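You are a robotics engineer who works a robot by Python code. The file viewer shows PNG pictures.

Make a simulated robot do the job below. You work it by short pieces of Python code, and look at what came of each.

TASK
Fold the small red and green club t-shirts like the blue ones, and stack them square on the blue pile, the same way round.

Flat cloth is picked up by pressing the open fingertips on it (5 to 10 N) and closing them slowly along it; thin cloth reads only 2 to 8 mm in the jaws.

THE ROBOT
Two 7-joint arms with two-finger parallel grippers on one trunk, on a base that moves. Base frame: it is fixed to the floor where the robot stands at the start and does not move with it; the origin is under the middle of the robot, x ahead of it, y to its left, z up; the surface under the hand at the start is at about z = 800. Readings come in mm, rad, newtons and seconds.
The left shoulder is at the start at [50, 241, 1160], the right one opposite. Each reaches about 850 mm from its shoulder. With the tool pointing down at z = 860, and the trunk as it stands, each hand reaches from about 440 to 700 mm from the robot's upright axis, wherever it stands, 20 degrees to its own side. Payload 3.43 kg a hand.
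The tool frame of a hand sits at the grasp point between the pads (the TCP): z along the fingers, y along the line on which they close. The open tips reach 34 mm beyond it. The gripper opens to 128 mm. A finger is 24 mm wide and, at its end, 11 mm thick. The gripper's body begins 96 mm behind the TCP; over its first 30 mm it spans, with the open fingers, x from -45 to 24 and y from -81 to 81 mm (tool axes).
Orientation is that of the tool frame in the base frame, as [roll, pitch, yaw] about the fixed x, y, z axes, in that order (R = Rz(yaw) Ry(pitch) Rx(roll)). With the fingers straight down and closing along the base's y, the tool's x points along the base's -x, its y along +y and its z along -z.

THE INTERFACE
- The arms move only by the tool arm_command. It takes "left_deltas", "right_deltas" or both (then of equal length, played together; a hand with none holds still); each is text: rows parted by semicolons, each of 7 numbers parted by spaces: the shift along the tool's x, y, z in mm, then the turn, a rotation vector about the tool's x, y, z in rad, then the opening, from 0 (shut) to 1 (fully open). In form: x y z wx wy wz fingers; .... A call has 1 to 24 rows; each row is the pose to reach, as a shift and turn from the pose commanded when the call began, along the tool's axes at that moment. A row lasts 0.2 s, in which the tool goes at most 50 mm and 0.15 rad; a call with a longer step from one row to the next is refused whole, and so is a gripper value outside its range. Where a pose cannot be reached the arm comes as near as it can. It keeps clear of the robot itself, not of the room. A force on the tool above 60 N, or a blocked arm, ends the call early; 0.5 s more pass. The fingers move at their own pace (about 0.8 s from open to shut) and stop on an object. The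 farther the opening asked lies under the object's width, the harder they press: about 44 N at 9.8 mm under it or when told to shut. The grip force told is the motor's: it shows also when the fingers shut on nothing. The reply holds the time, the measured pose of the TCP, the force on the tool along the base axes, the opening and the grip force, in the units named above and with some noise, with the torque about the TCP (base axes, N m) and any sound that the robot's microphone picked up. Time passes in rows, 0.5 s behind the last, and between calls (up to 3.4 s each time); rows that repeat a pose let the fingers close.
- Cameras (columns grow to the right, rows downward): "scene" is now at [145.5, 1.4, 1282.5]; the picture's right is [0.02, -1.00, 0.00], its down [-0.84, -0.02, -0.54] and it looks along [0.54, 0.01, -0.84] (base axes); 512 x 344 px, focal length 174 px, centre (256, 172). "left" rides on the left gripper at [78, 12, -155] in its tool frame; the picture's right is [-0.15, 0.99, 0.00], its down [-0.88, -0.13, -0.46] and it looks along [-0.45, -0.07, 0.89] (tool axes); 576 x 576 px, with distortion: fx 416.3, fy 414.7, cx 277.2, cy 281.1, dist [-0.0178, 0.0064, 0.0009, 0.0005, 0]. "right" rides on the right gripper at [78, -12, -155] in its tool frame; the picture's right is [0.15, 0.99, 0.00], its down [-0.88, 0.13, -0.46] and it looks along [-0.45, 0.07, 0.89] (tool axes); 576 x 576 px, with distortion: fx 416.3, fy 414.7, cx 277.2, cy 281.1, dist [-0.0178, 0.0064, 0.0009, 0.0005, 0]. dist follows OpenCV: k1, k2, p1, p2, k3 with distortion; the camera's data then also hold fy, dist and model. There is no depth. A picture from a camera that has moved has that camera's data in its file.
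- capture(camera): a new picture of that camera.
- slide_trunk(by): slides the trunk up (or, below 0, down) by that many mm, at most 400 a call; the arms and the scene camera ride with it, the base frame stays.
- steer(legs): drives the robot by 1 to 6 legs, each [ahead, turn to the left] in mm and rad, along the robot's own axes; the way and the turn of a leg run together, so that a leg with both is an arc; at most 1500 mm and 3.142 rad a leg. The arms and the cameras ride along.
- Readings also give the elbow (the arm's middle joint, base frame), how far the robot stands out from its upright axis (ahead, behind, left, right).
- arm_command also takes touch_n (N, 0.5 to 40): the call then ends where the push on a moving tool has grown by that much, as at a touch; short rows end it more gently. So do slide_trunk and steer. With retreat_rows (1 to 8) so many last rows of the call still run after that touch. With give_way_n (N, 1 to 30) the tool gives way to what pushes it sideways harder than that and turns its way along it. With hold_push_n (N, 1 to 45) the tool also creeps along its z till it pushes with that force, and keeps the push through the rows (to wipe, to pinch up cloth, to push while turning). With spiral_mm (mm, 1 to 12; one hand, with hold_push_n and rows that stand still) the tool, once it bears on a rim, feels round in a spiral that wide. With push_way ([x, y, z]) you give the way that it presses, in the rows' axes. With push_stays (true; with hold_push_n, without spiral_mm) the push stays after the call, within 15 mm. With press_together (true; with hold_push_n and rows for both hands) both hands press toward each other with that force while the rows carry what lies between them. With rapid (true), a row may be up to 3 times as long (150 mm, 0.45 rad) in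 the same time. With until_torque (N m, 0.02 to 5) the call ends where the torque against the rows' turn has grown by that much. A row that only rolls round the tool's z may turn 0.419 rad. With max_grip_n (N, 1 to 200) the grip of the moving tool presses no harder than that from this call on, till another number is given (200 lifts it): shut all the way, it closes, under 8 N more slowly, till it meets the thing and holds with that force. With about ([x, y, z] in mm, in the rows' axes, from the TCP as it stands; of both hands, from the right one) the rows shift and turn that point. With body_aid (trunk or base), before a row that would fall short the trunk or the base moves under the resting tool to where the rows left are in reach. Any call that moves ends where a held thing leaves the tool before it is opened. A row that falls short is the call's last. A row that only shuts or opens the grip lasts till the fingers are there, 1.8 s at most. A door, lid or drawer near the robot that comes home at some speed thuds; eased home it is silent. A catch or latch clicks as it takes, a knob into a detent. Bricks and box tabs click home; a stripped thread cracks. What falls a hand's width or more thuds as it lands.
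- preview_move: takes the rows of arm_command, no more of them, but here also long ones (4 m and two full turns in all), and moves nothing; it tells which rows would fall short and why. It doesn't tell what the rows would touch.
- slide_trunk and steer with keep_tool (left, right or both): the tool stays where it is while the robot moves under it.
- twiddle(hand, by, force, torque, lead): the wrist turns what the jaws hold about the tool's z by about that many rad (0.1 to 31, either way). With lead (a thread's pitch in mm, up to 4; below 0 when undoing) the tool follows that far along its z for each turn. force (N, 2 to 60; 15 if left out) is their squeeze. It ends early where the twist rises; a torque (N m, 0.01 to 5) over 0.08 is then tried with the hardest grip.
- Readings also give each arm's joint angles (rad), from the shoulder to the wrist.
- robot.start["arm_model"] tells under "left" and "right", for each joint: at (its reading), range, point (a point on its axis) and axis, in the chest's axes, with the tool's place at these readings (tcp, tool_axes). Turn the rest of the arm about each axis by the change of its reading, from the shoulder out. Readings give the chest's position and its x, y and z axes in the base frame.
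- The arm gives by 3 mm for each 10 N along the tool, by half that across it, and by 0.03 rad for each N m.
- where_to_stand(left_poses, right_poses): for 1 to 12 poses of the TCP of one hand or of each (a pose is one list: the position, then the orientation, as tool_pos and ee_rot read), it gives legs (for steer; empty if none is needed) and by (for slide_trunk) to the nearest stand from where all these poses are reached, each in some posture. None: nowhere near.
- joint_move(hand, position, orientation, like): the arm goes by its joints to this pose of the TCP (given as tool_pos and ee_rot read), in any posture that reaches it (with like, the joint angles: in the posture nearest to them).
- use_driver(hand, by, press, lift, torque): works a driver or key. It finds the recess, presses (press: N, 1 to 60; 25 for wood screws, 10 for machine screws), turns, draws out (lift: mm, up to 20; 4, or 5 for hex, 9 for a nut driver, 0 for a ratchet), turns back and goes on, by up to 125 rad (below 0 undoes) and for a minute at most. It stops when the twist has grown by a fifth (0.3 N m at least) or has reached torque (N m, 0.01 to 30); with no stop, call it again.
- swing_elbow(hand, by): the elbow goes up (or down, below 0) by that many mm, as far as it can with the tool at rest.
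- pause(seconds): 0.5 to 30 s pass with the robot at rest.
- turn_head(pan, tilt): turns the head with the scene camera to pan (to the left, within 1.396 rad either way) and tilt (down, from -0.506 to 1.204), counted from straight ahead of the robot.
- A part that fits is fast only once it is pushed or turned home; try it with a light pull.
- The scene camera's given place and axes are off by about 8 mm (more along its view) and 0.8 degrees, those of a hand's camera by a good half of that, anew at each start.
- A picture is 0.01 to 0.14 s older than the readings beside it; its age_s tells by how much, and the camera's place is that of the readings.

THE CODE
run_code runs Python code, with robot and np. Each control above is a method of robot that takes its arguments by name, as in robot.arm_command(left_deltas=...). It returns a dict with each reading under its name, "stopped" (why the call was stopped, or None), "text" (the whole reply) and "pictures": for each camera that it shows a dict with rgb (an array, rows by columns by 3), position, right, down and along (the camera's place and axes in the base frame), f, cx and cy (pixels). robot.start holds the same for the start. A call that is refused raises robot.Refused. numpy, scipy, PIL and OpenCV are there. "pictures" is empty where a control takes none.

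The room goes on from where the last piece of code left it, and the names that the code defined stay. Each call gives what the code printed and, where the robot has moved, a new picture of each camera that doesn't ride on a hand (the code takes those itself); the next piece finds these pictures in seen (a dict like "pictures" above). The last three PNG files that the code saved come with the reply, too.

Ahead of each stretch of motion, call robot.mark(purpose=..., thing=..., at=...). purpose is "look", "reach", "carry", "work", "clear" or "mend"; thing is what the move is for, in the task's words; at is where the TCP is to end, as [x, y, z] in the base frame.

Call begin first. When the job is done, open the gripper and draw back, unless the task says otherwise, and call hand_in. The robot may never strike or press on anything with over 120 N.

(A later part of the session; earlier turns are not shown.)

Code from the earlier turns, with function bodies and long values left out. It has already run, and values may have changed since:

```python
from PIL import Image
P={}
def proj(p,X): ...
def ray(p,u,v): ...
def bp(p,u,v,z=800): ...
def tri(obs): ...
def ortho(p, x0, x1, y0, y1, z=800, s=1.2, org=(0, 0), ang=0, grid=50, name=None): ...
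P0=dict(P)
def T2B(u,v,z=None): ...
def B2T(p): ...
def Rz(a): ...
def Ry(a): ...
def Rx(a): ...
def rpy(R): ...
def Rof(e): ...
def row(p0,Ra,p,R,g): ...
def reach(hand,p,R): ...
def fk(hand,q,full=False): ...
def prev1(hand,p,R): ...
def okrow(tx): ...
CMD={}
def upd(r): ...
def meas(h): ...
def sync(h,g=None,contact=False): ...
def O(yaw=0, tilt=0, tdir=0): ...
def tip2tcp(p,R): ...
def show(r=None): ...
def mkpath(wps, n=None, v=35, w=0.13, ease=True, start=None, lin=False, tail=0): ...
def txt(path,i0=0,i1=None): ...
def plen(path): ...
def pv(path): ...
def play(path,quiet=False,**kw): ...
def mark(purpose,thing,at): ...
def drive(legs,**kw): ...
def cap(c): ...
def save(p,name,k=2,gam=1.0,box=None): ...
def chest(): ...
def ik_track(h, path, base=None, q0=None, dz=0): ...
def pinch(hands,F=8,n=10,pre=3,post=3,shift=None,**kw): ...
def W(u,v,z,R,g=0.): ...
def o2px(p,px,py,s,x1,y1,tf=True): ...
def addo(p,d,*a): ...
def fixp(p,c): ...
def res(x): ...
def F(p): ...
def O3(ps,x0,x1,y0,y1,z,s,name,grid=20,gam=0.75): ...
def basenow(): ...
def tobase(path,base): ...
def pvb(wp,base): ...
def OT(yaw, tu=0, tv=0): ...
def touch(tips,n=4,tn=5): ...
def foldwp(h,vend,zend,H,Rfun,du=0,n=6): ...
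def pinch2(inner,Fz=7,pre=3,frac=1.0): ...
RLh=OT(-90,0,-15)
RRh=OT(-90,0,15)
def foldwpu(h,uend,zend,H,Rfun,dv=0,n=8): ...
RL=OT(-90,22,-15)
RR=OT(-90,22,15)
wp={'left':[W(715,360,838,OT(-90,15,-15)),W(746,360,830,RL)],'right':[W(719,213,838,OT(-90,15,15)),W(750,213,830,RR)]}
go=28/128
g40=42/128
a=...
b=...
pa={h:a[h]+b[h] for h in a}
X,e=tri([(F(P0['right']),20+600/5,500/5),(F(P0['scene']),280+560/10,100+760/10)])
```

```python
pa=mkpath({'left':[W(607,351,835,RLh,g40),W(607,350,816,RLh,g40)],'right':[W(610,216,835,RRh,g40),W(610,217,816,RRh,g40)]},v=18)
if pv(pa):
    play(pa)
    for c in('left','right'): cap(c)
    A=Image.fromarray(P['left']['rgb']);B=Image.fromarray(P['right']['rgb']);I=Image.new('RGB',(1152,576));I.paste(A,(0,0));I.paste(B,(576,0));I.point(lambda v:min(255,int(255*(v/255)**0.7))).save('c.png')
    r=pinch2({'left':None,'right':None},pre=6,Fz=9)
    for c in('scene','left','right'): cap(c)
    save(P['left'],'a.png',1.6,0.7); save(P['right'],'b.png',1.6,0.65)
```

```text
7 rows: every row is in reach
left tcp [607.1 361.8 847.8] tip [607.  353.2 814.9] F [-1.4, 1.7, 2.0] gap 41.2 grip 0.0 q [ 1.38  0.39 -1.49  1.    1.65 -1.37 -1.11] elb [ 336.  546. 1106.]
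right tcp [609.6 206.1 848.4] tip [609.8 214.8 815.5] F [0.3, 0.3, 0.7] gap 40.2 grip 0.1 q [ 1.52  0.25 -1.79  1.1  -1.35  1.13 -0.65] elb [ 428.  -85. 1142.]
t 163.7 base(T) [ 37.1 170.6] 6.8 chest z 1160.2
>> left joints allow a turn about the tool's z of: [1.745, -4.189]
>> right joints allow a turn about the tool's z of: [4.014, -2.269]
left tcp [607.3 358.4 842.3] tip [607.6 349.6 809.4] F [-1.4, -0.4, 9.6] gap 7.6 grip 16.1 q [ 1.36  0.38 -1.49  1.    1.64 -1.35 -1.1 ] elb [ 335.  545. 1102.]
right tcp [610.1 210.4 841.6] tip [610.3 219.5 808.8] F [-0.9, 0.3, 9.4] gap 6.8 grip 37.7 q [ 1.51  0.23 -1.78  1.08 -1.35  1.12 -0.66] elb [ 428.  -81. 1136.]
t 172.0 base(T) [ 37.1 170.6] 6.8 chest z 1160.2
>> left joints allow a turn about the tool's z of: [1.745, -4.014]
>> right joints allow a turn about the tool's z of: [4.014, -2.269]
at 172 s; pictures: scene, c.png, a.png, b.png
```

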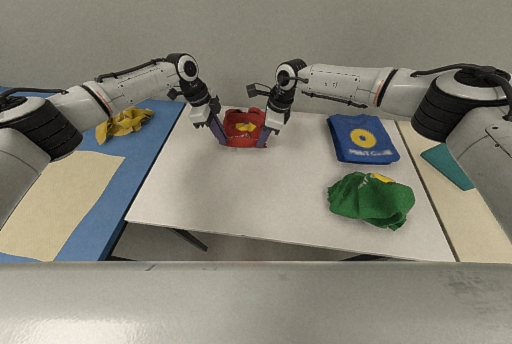

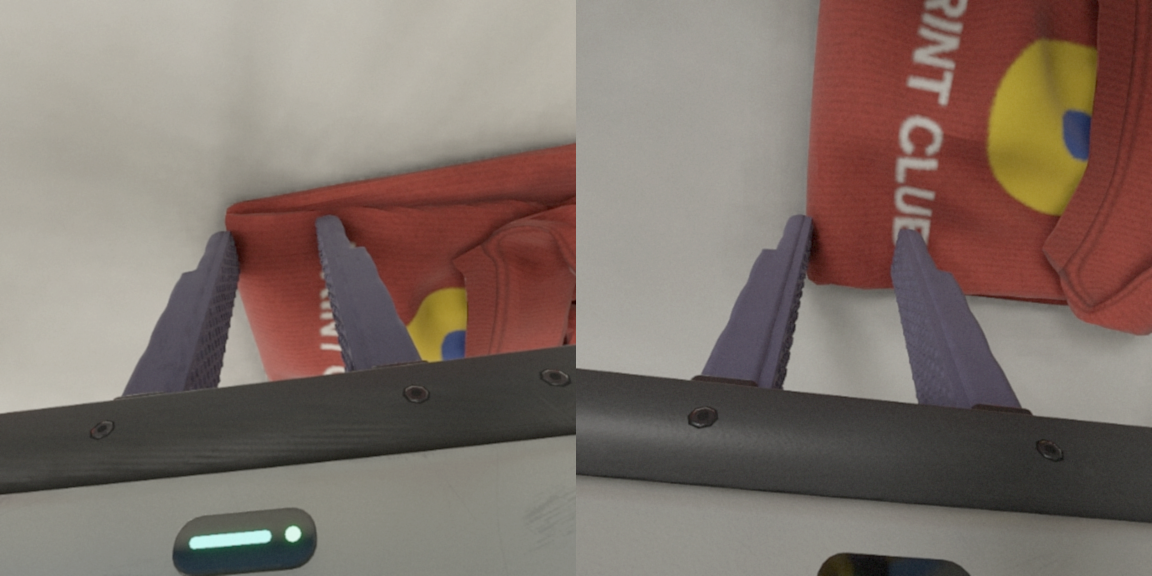

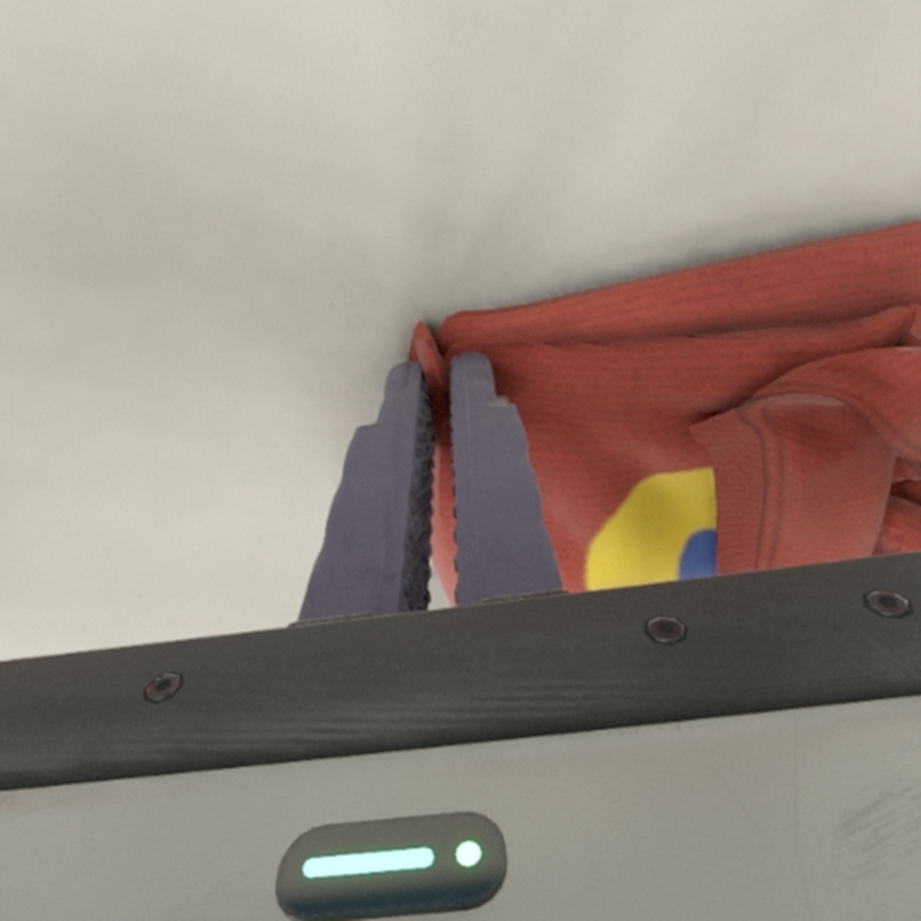

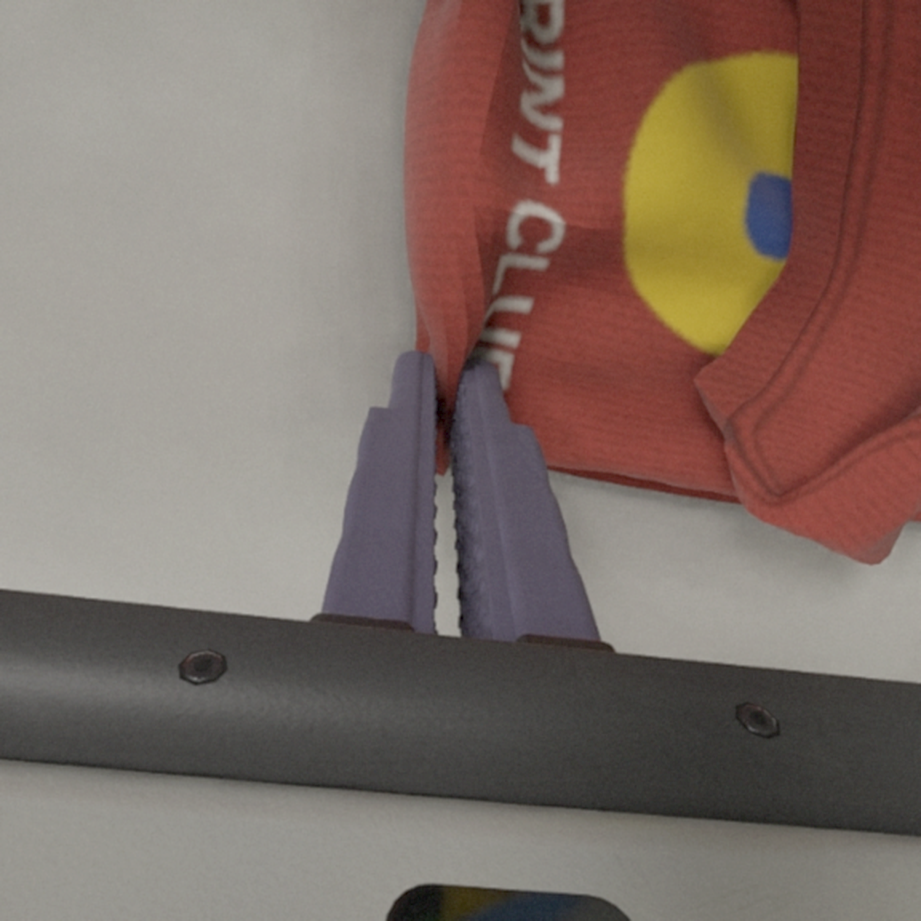

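```python
wp={'left':[W(610,351,850,OT(-90,2,-15)),W(635,352,960,OT(-90,15,-13)),W(690,352,1090,OT(-90,35,-10))],
    'right':[W(612,219,850,OT(-90,2,15)),W(636,218,960,OT(-90,15,13)),W(690,218,1090,OT(-90,35,10))]}
pa=mkpath(wp,v=26)
if pv(pa):
    mark('carry','red club t-shirt',wp['left'][-1][0])
    play(pa)
    for c in('scene','left','right'): cap(c)
    save(P['left'],'a.png',1.6,0.7); save(P['right'],'b.png',1.6,0.65); save(P['scene'],'c.png',7,0.8,box=(160,0,340,150))
```

```text
14 rows: every row is in reach
left tcp [ 673.3  356.8 1114.8] tip [ 692.7  351.8 1087.3] F [-2.0, 1.3, 1.3] gap 7.0 grip 12.9 q [ 1.76  0.49 -1.39  1.35  1.37 -1.32 -0.76] elb [ 319.  575. 1216.]
right tcp [ 671.7  213.5 1114.5] tip [ 691.2  218.1 1087. ] F [0.1, 0.8, -1.6] gap 6.2 grip 36.4 q [ 2.03  0.24 -1.79  1.32 -1.64  1.22 -0.27] elb [ 399.  -86. 1292.]
t 175.4 base(T) [ 37.1 170.6] 6.8 chest z 1160.2
>> left joints allow a turn about the tool's z of: [2.269, -3.84]
>> right joints allow a turn about the tool's z of: [3.316, -2.618]
at 177 s; pictures: scene, a.png, b.png, c.png
```

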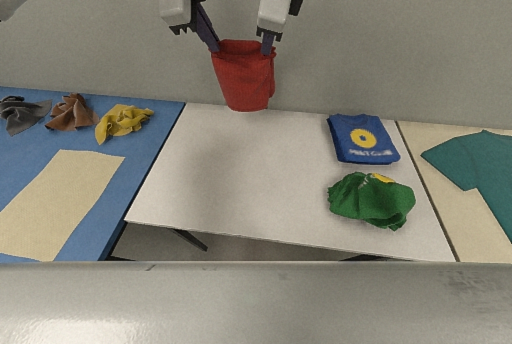

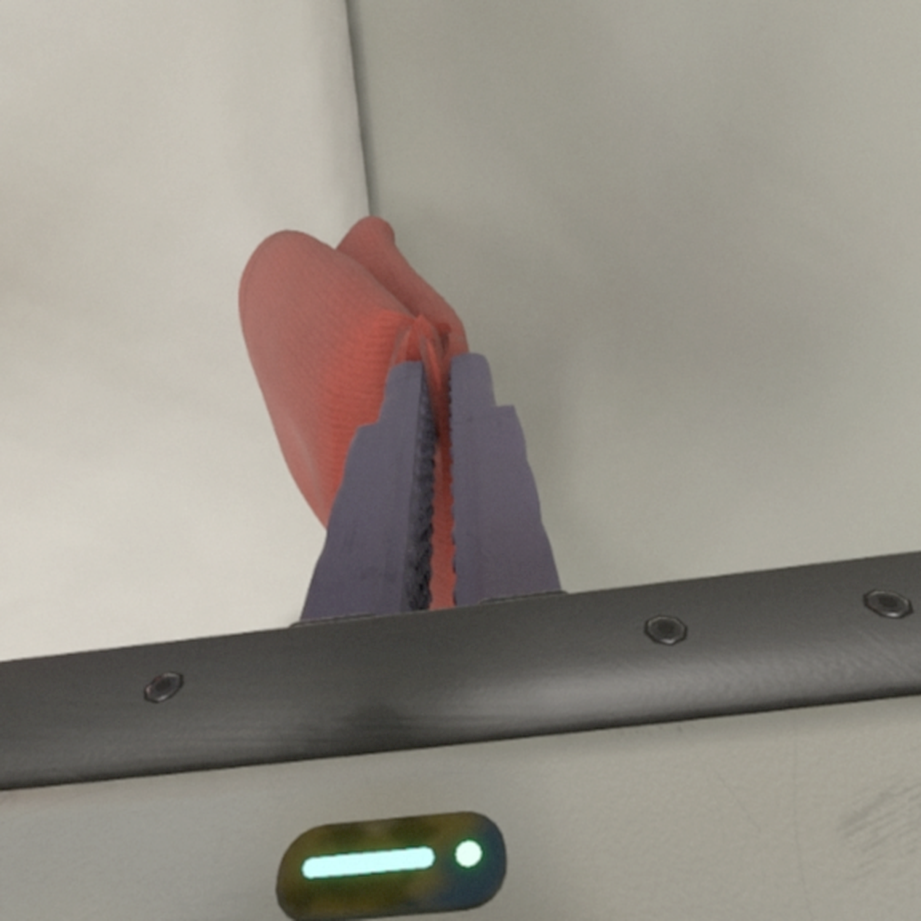

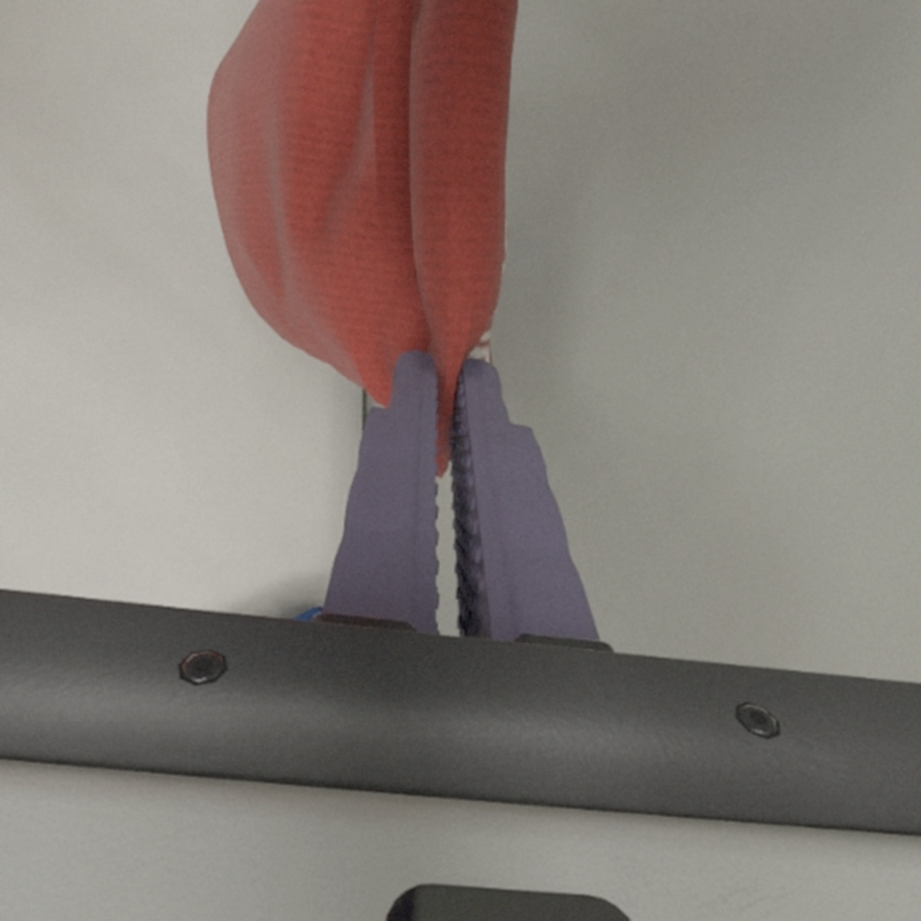

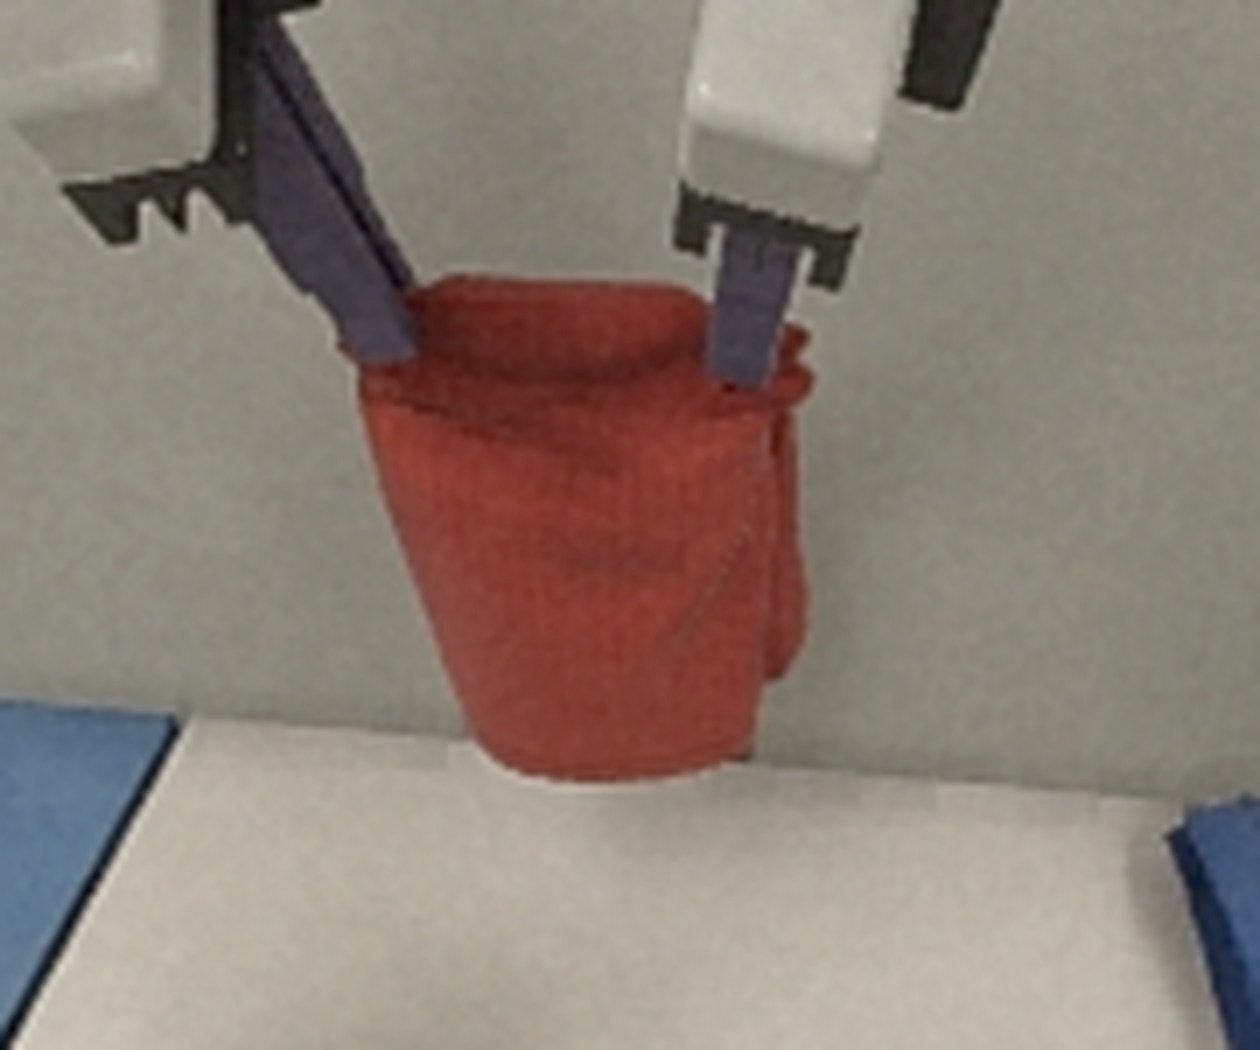

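```python
PY=7.0; PN=np.array([565.,-159.])
def pile(s,t,z,tu,tv,g=0.):
    # s along the pile from its near edge, t to its left
    q=PN+Rz(PY)[:2,:2]@np.array([s,t]); return W(q[0],q[1],z,Rz(PY)@OT(-90,tu,tv),g)
prof=[(222,1075,42),(222,1040,42),(175,1015,39),(100,965,33),(48,900,28),(18,852,25)]
lay={'left':[pile(s,67,z,t,-10) for s,z,t in prof],'right':[pile(s,-67,z,t,10) for s,z,t in prof]}
for b in((96,162,-23),(80,165,-20),(100,160,-18)): pvb(lay,b)
```

```text
(96, 162, -23) every row is in reach
(80, 165, -20) every row is in reach
(100, 160, -18) every row is in reach
at 177 s; pictures: scene
```

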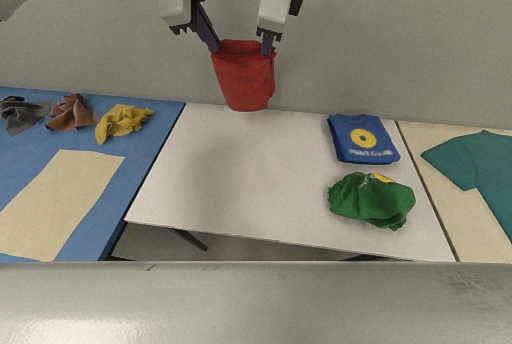

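```python
mark('carry','red club t-shirt',lay['left'][0][0])
drive([[43,-0.468]])
cap('scene'); save(P['scene'],'a.png',6,0.8,box=(150,0,380,180))
wp={'left':[pile(205,67,1078,42,-10)],'right':[pile(205,-67,1078,42,10)]}
pa=mkpath(wp,v=18)
if pv(pa):
    play(pa)
    for c in('scene','left','right'): cap(c)
    save(P['left'],'b.png',1.6,0.7); save(P['scene'],'c.png',7,0.8,box=(170,0,350,180))
```

```text
left tcp [ 732.8   47.5 1114.9] tip [ 747.8   34.5 1087.3] F [-0.8, 4.0, 2.6] gap 7.0 grip 12.5 q [ 1.76  0.49 -1.39  1.35  1.37 -1.32 -0.76] elb [ 515.  401. 1216.]
right tcp [ 667.   -79.4 1114.4] tip [ 686.5  -84.  1086.9] F [0.9, 1.2, -0.5] gap 6.2 grip 35.7 q [ 2.03  0.24 -1.79  1.32 -1.64  1.22 -0.27] elb [ 289. -225. 1291.]
t 179.1 base(T) [ 81.3 164.5] -19.5 chest z 1160.3
11 rows: every row is in reach
left tcp [ 737.   -65.2 1102.5] tip [ 760.1  -66.7 1077.6] F [0.4, 4.7, 3.7] gap 6.8 grip 12.3 q [ 1.79 -0.1  -1.54  0.83  1.02 -1.45 -0.1 ] elb [ 475.  224. 1227.]
right tcp [ 754.1 -207.3 1102.5] tip [ 776.2 -200.2 1077.6] F [0.6, 1.3, -0.4] gap 6.2 grip 35.8 q [ 1.75  0.27 -1.52  0.63 -1.32  1.05 -1.64] elb [ 307. -242. 1216.]
t 184.6 base(T) [ 81.5 164.4] -19.6 chest z 1160.2
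>> left joints allow a turn about the tool's z of: [2.967, -3.316]
>> right joints allow a turn about the tool's z of: [4.712, -1.222]
at 187 s; pictures: scene, a.png, b.png, c.png
```

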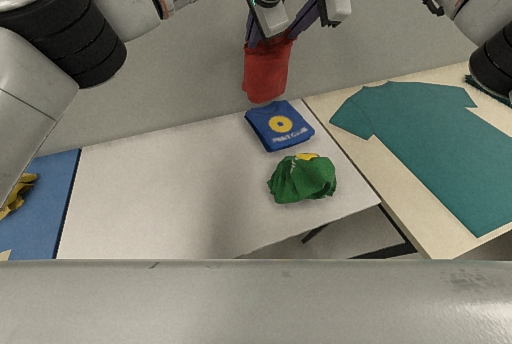

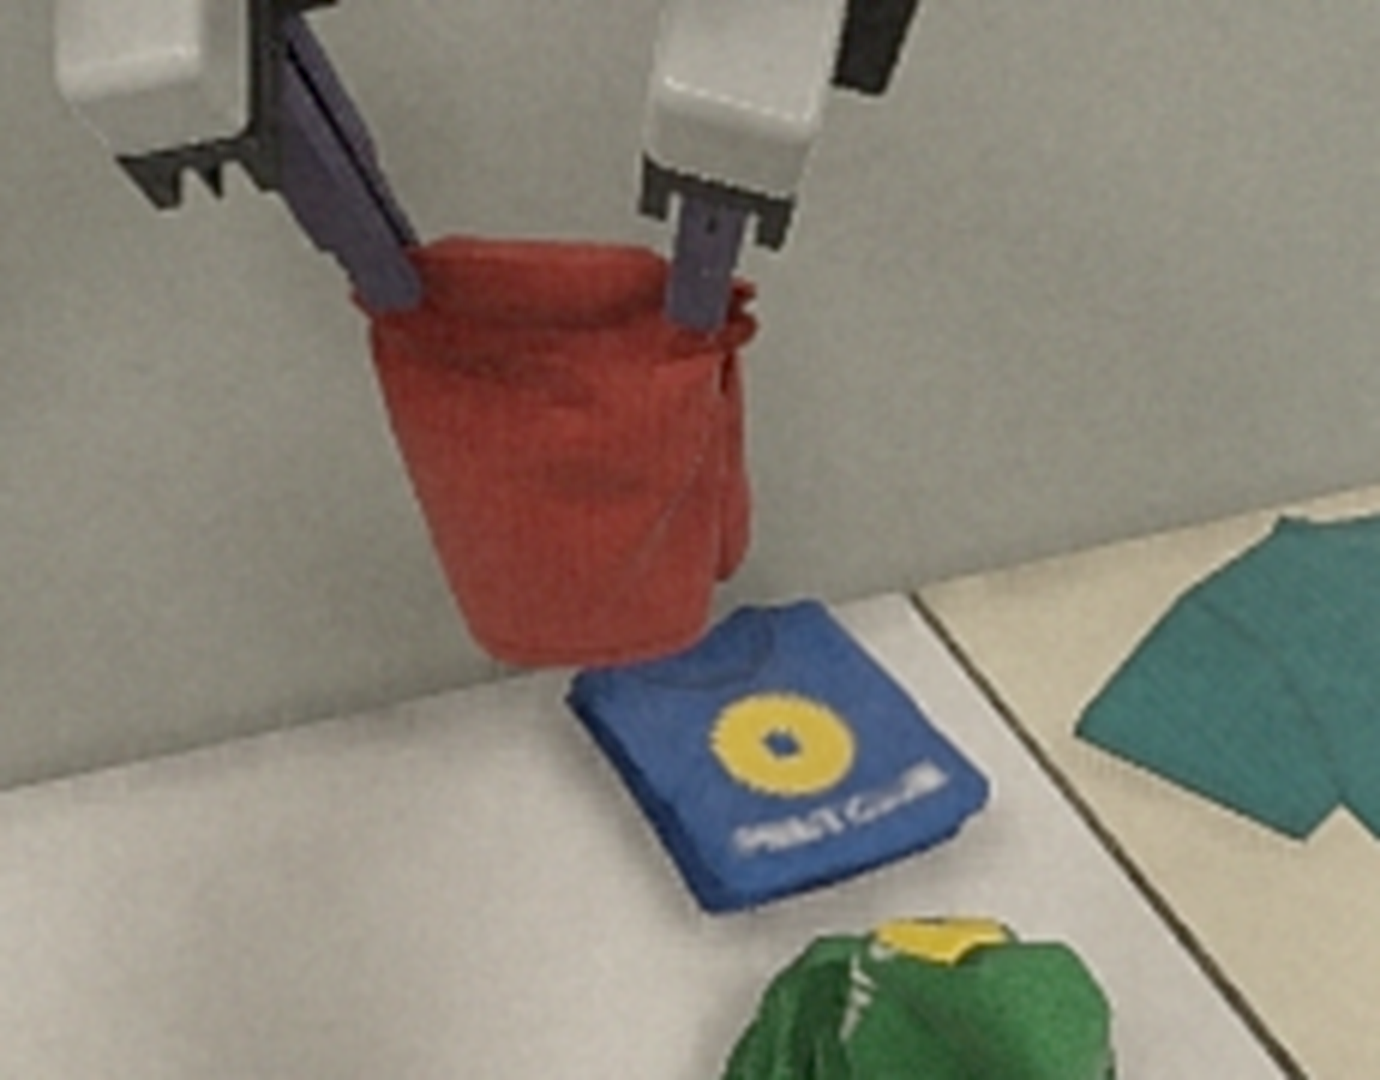

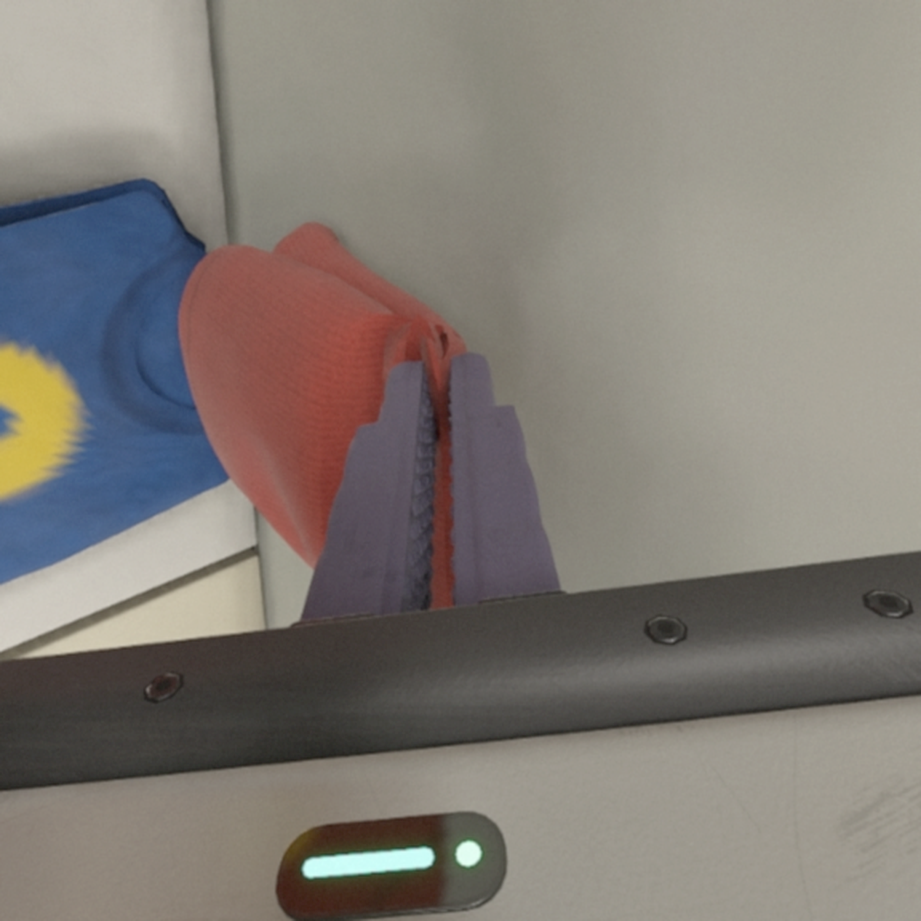

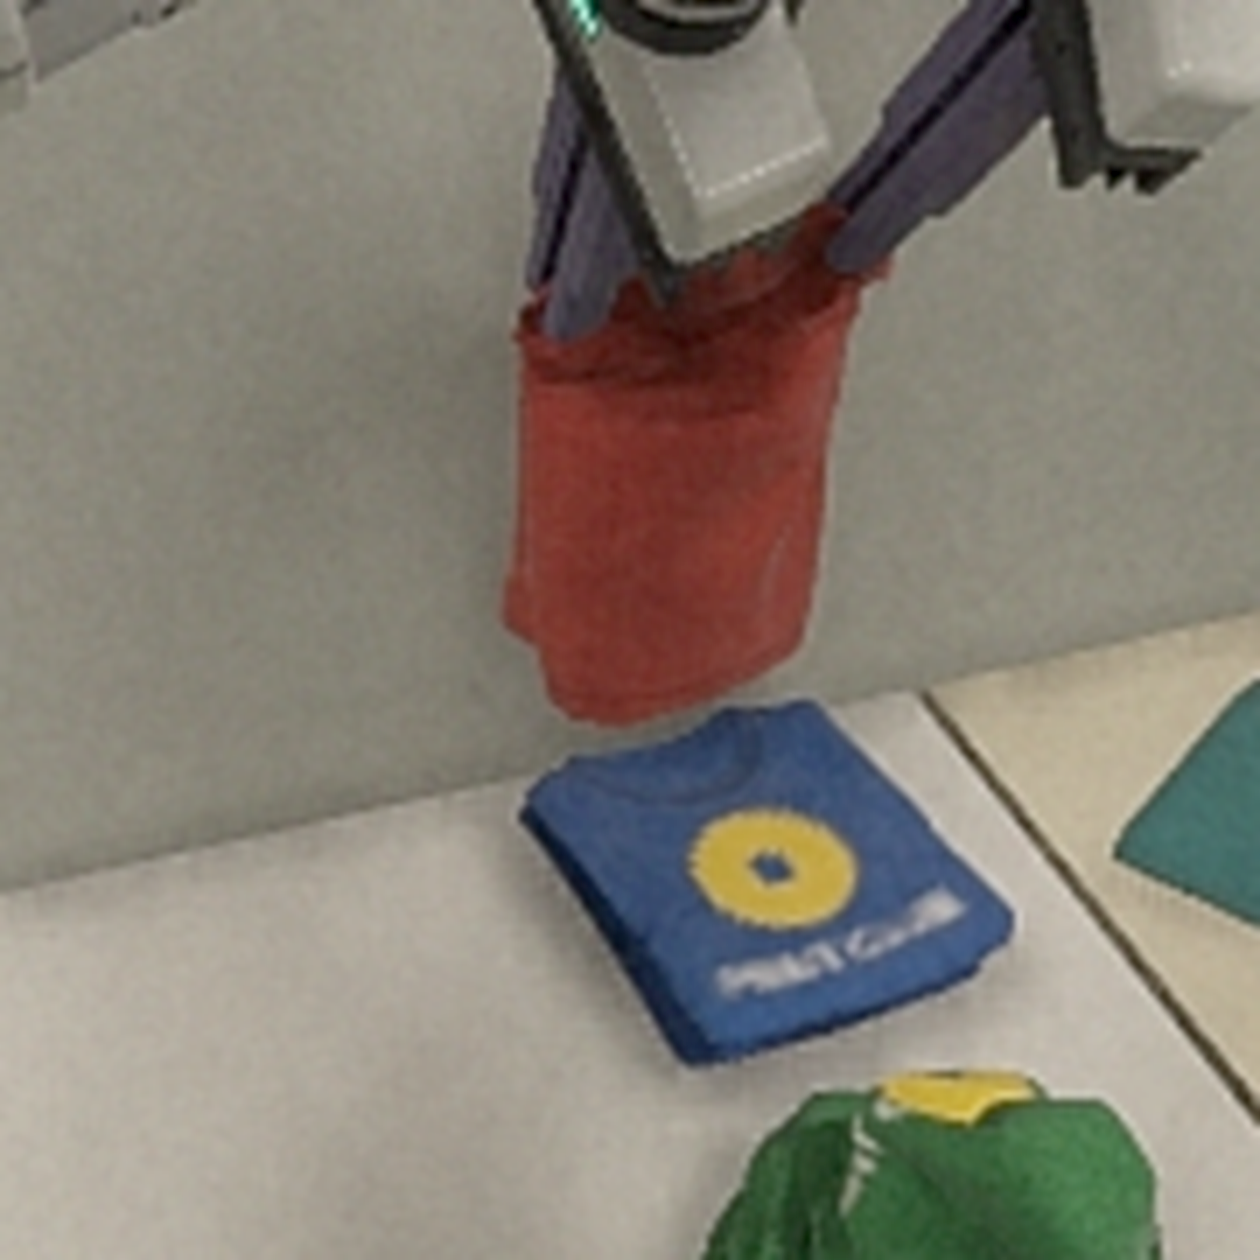

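```python
sc=F(P['scene']); lc=F(P['left'])
for nm,a,b in(('top-left end',(503,620),(318,224)),('top-left end2',(520,640),(290,232)),('hem-left',(545,705),(225,247)),('hem mid',(640,722),(182,310))):
    X,e=tri([(sc,170+a[0]/7,a[1]/7),(lc,b[0]/1.6,b[1]/1.6)]); print(nm,B2T(X).round(),e)
save(P['left'],'a.png',4.5,0.6,box=(90,110,330,380)); save(P['right'],'b.png',1.6,0.6)
```

```text
top-left end [832. -54. 897.] [array([-0.1,  0. ]), array([-0. ,  0.5])]
top-left end2 [817. -58. 893.] [array([-0.3,  0.1]), array([-0.1,  1.3])]
hem-left [792. -65. 868.] [array([ 0.3, -0.1]), array([ 0. , -1.5])]
hem mid [ 764. -104.  864.] [array([-1.5,  0.5]), array([0.3, 7.1])]
at 187 s; pictures: a.png, b.png
```

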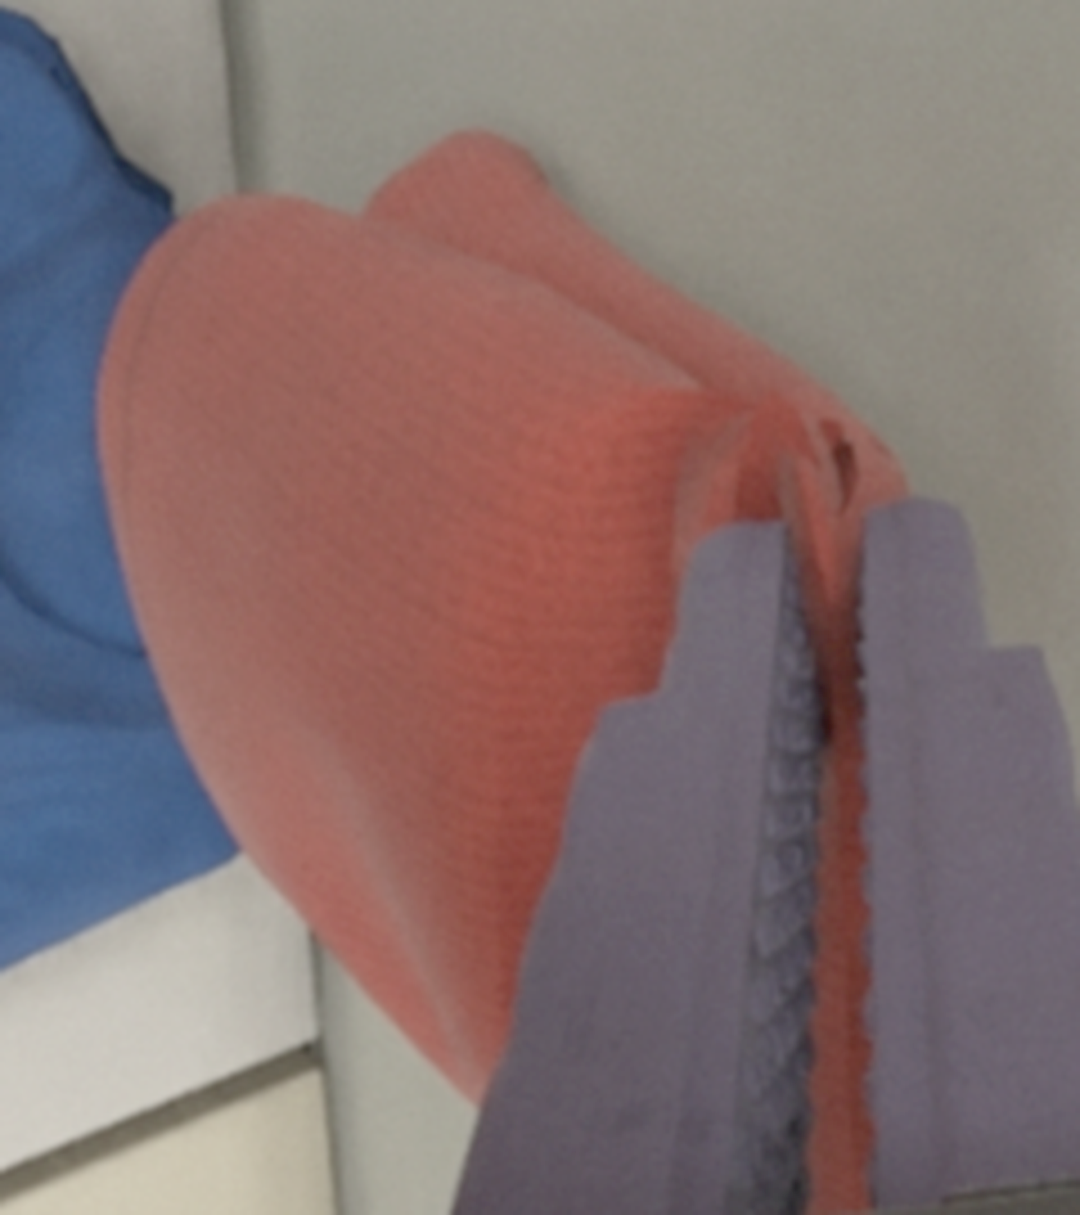

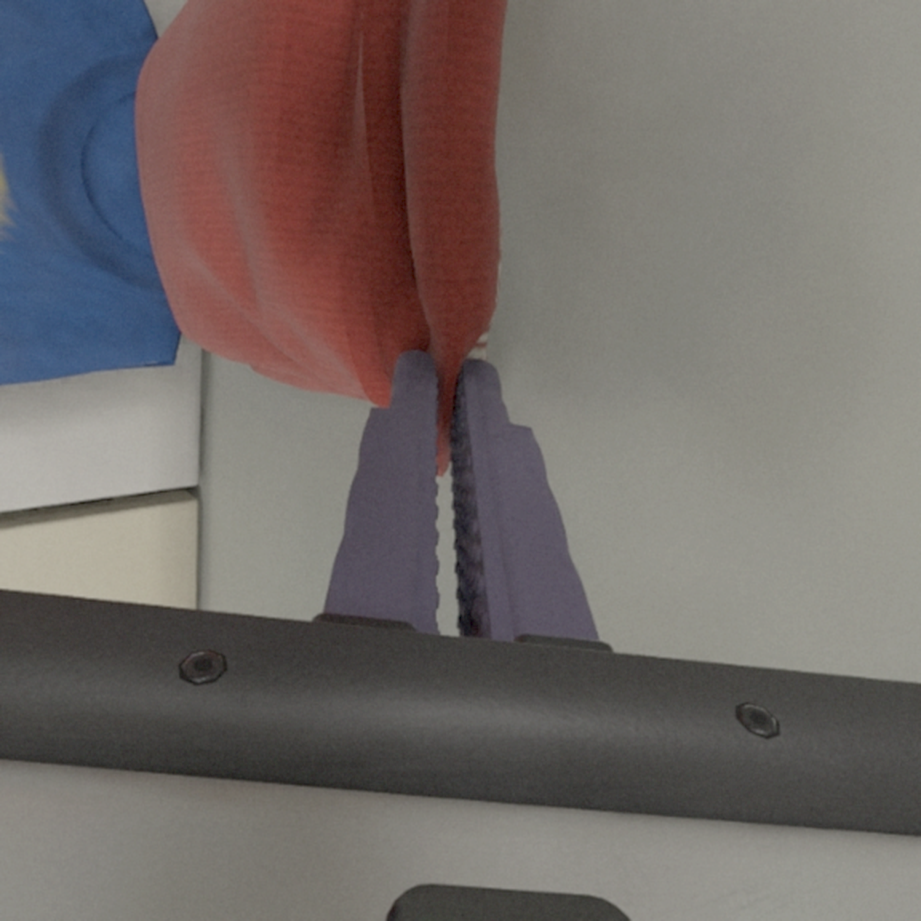

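```python
prof=[(203,1046,42),(165,1018,39),(98,968,33),(48,902,28),(18,853,25)]
lay={'left':[pile(s,67,z,t,-10) for s,z,t in prof],'right':[pile(s,-67,z,t,10) for s,z,t in prof]}
pa=mkpath(lay,n=20)
if pv(pa):
    mark('carry','red club t-shirt onto the blue pile',lay['left'][-1][0])
    play(pa)
    for c in('scene','left','right'): cap(c)
    save(P['left'],'a.png',1.6,0.7); save(P['right'],'b.png',1.6,0.65); save(P['scene'],'c.png',8,0.8,box=(200,50,360,190))
```

```text
20 rows: every row is in reach
left tcp [558.9 -86.4 884.4] tip [574.  -90.1 854.2] F [0.0, 0.7, 5.8] gap 6.8 grip 11.7 q [ 1.45 -0.05 -1.65  1.34  1.   -1.45  0.39] elb [ 486.  236. 1126.]
right tcp [ 577.6 -230.7  885.6] tip [ 591.4 -223.8  855.3] F [1.5, 0.8, 3.3] gap 6.0 grip 35.1 q [ 1.53  0.79 -1.73  1.45 -1.49  0.92 -1.37] elb [ 196. -353. 1151.]
t 192.6 base(T) [ 81.5 164.4] -19.6 chest z 1163.9
>> left joints allow a turn about the tool's z of: [3.491, -3.142]
>> right joints allow a turn about the tool's z of: [4.363, -1.571]
at 195 s; pictures: scene, a.png, b.png, c.png
```

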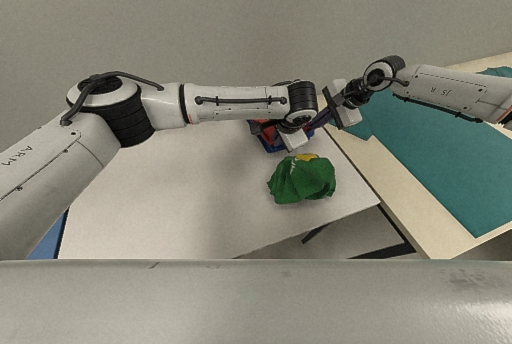

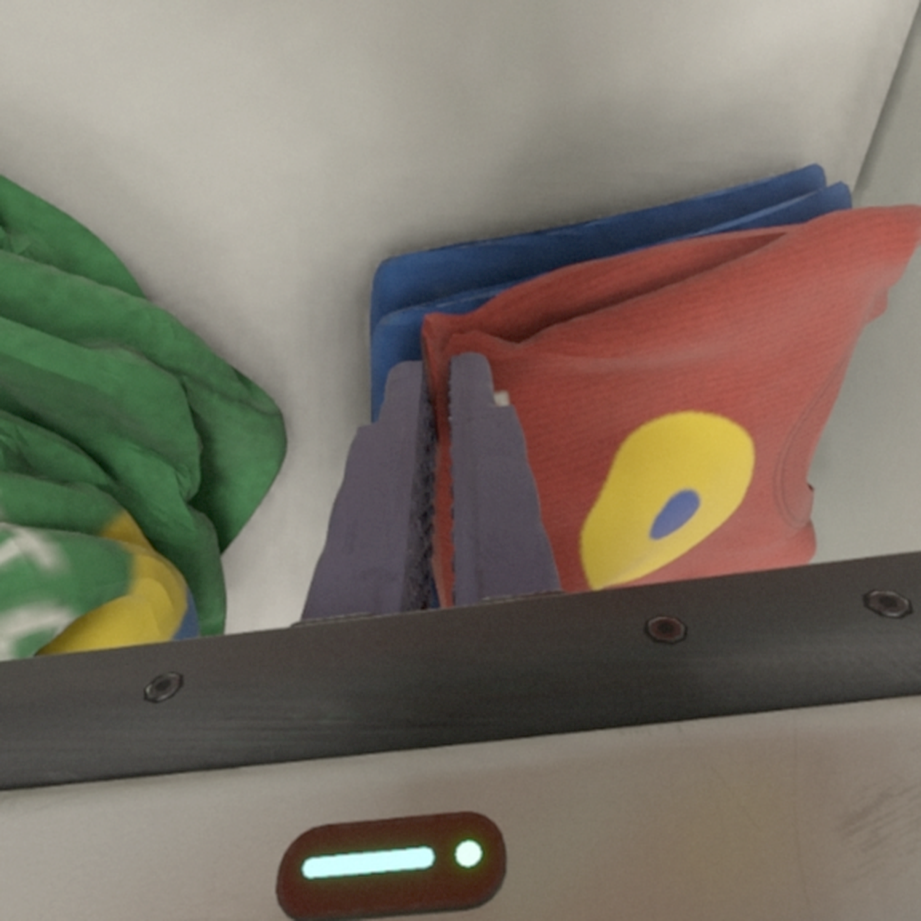

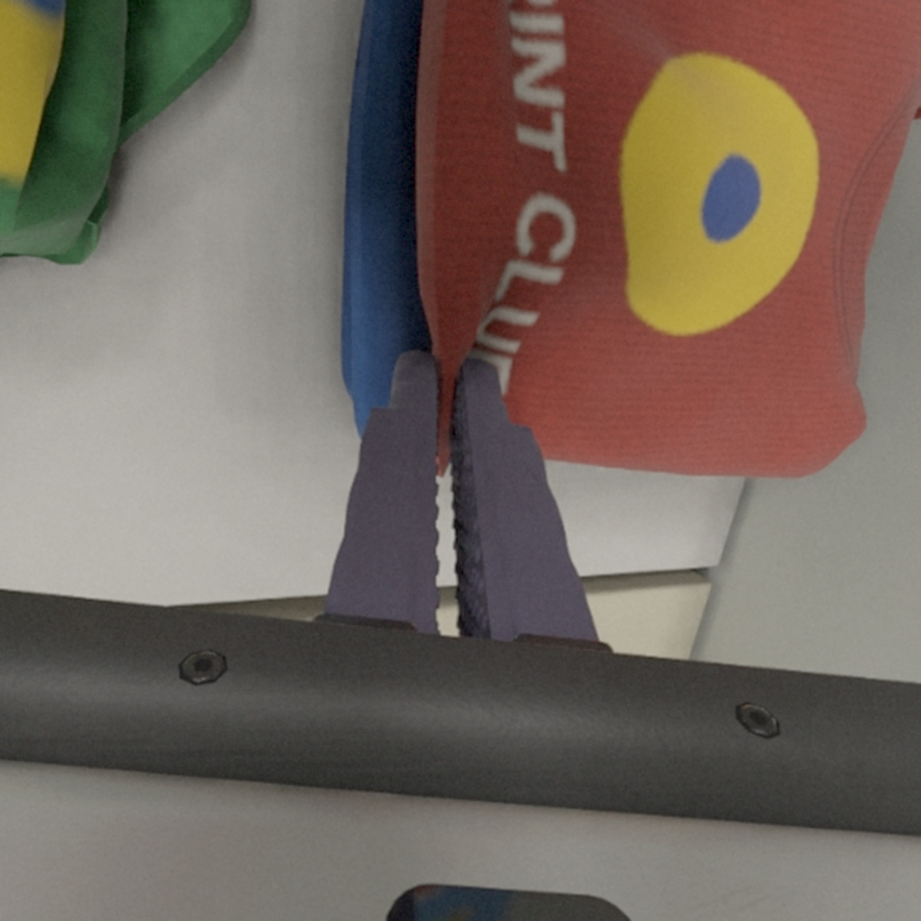

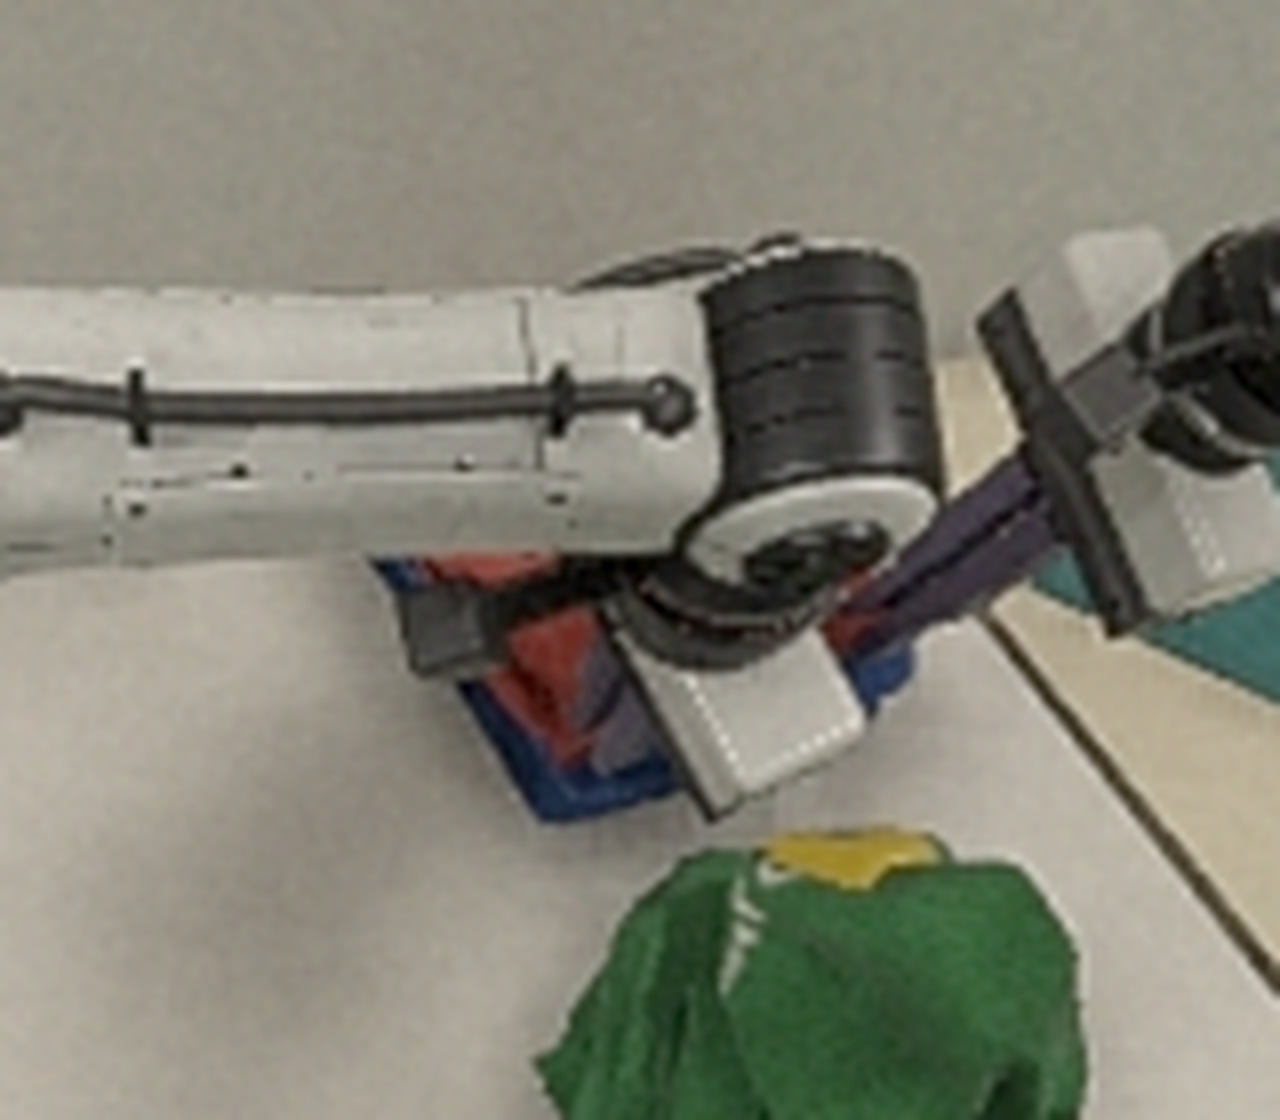

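```python
lc=F(P['left']); rc=F(P['right'])
def T2(a,b,k=1.6):
    X,e=tri([(lc,a[0]/k,a[1]/k),(rc,b[0]/k,b[1]/k)]); return B2T(X).round(),e
print('dot',T2((676,515),(731,197)))
print('disc left',T2((705,412),(700,54)))
print('disc top',T2((750,478),(817,190)))
print('neck',T2((778,480),(833,255)))
O3([P['left'],P['right']],520,850,-300,-10,845,2.6,'a.png',grid=20,gam=0.7)
```

```text
dot (array([ 665., -152.,  878.]), [array([-0.1, -0. ]), array([0.2, 0.1])])
disc left (array([ 663., -110.,  867.]), [array([-18.2,  -0.9]), array([22.5, -2.1])])
disc top (array([ 700., -142.,  880.]), [array([ 0.1, -0. ]), array([-0.1,  0.1])])
neck (array([ 732., -158.,  871.]), [array([-0.9, -0.2]), array([1.2, 0.1])])
at 195 s; pictures: a.png
```

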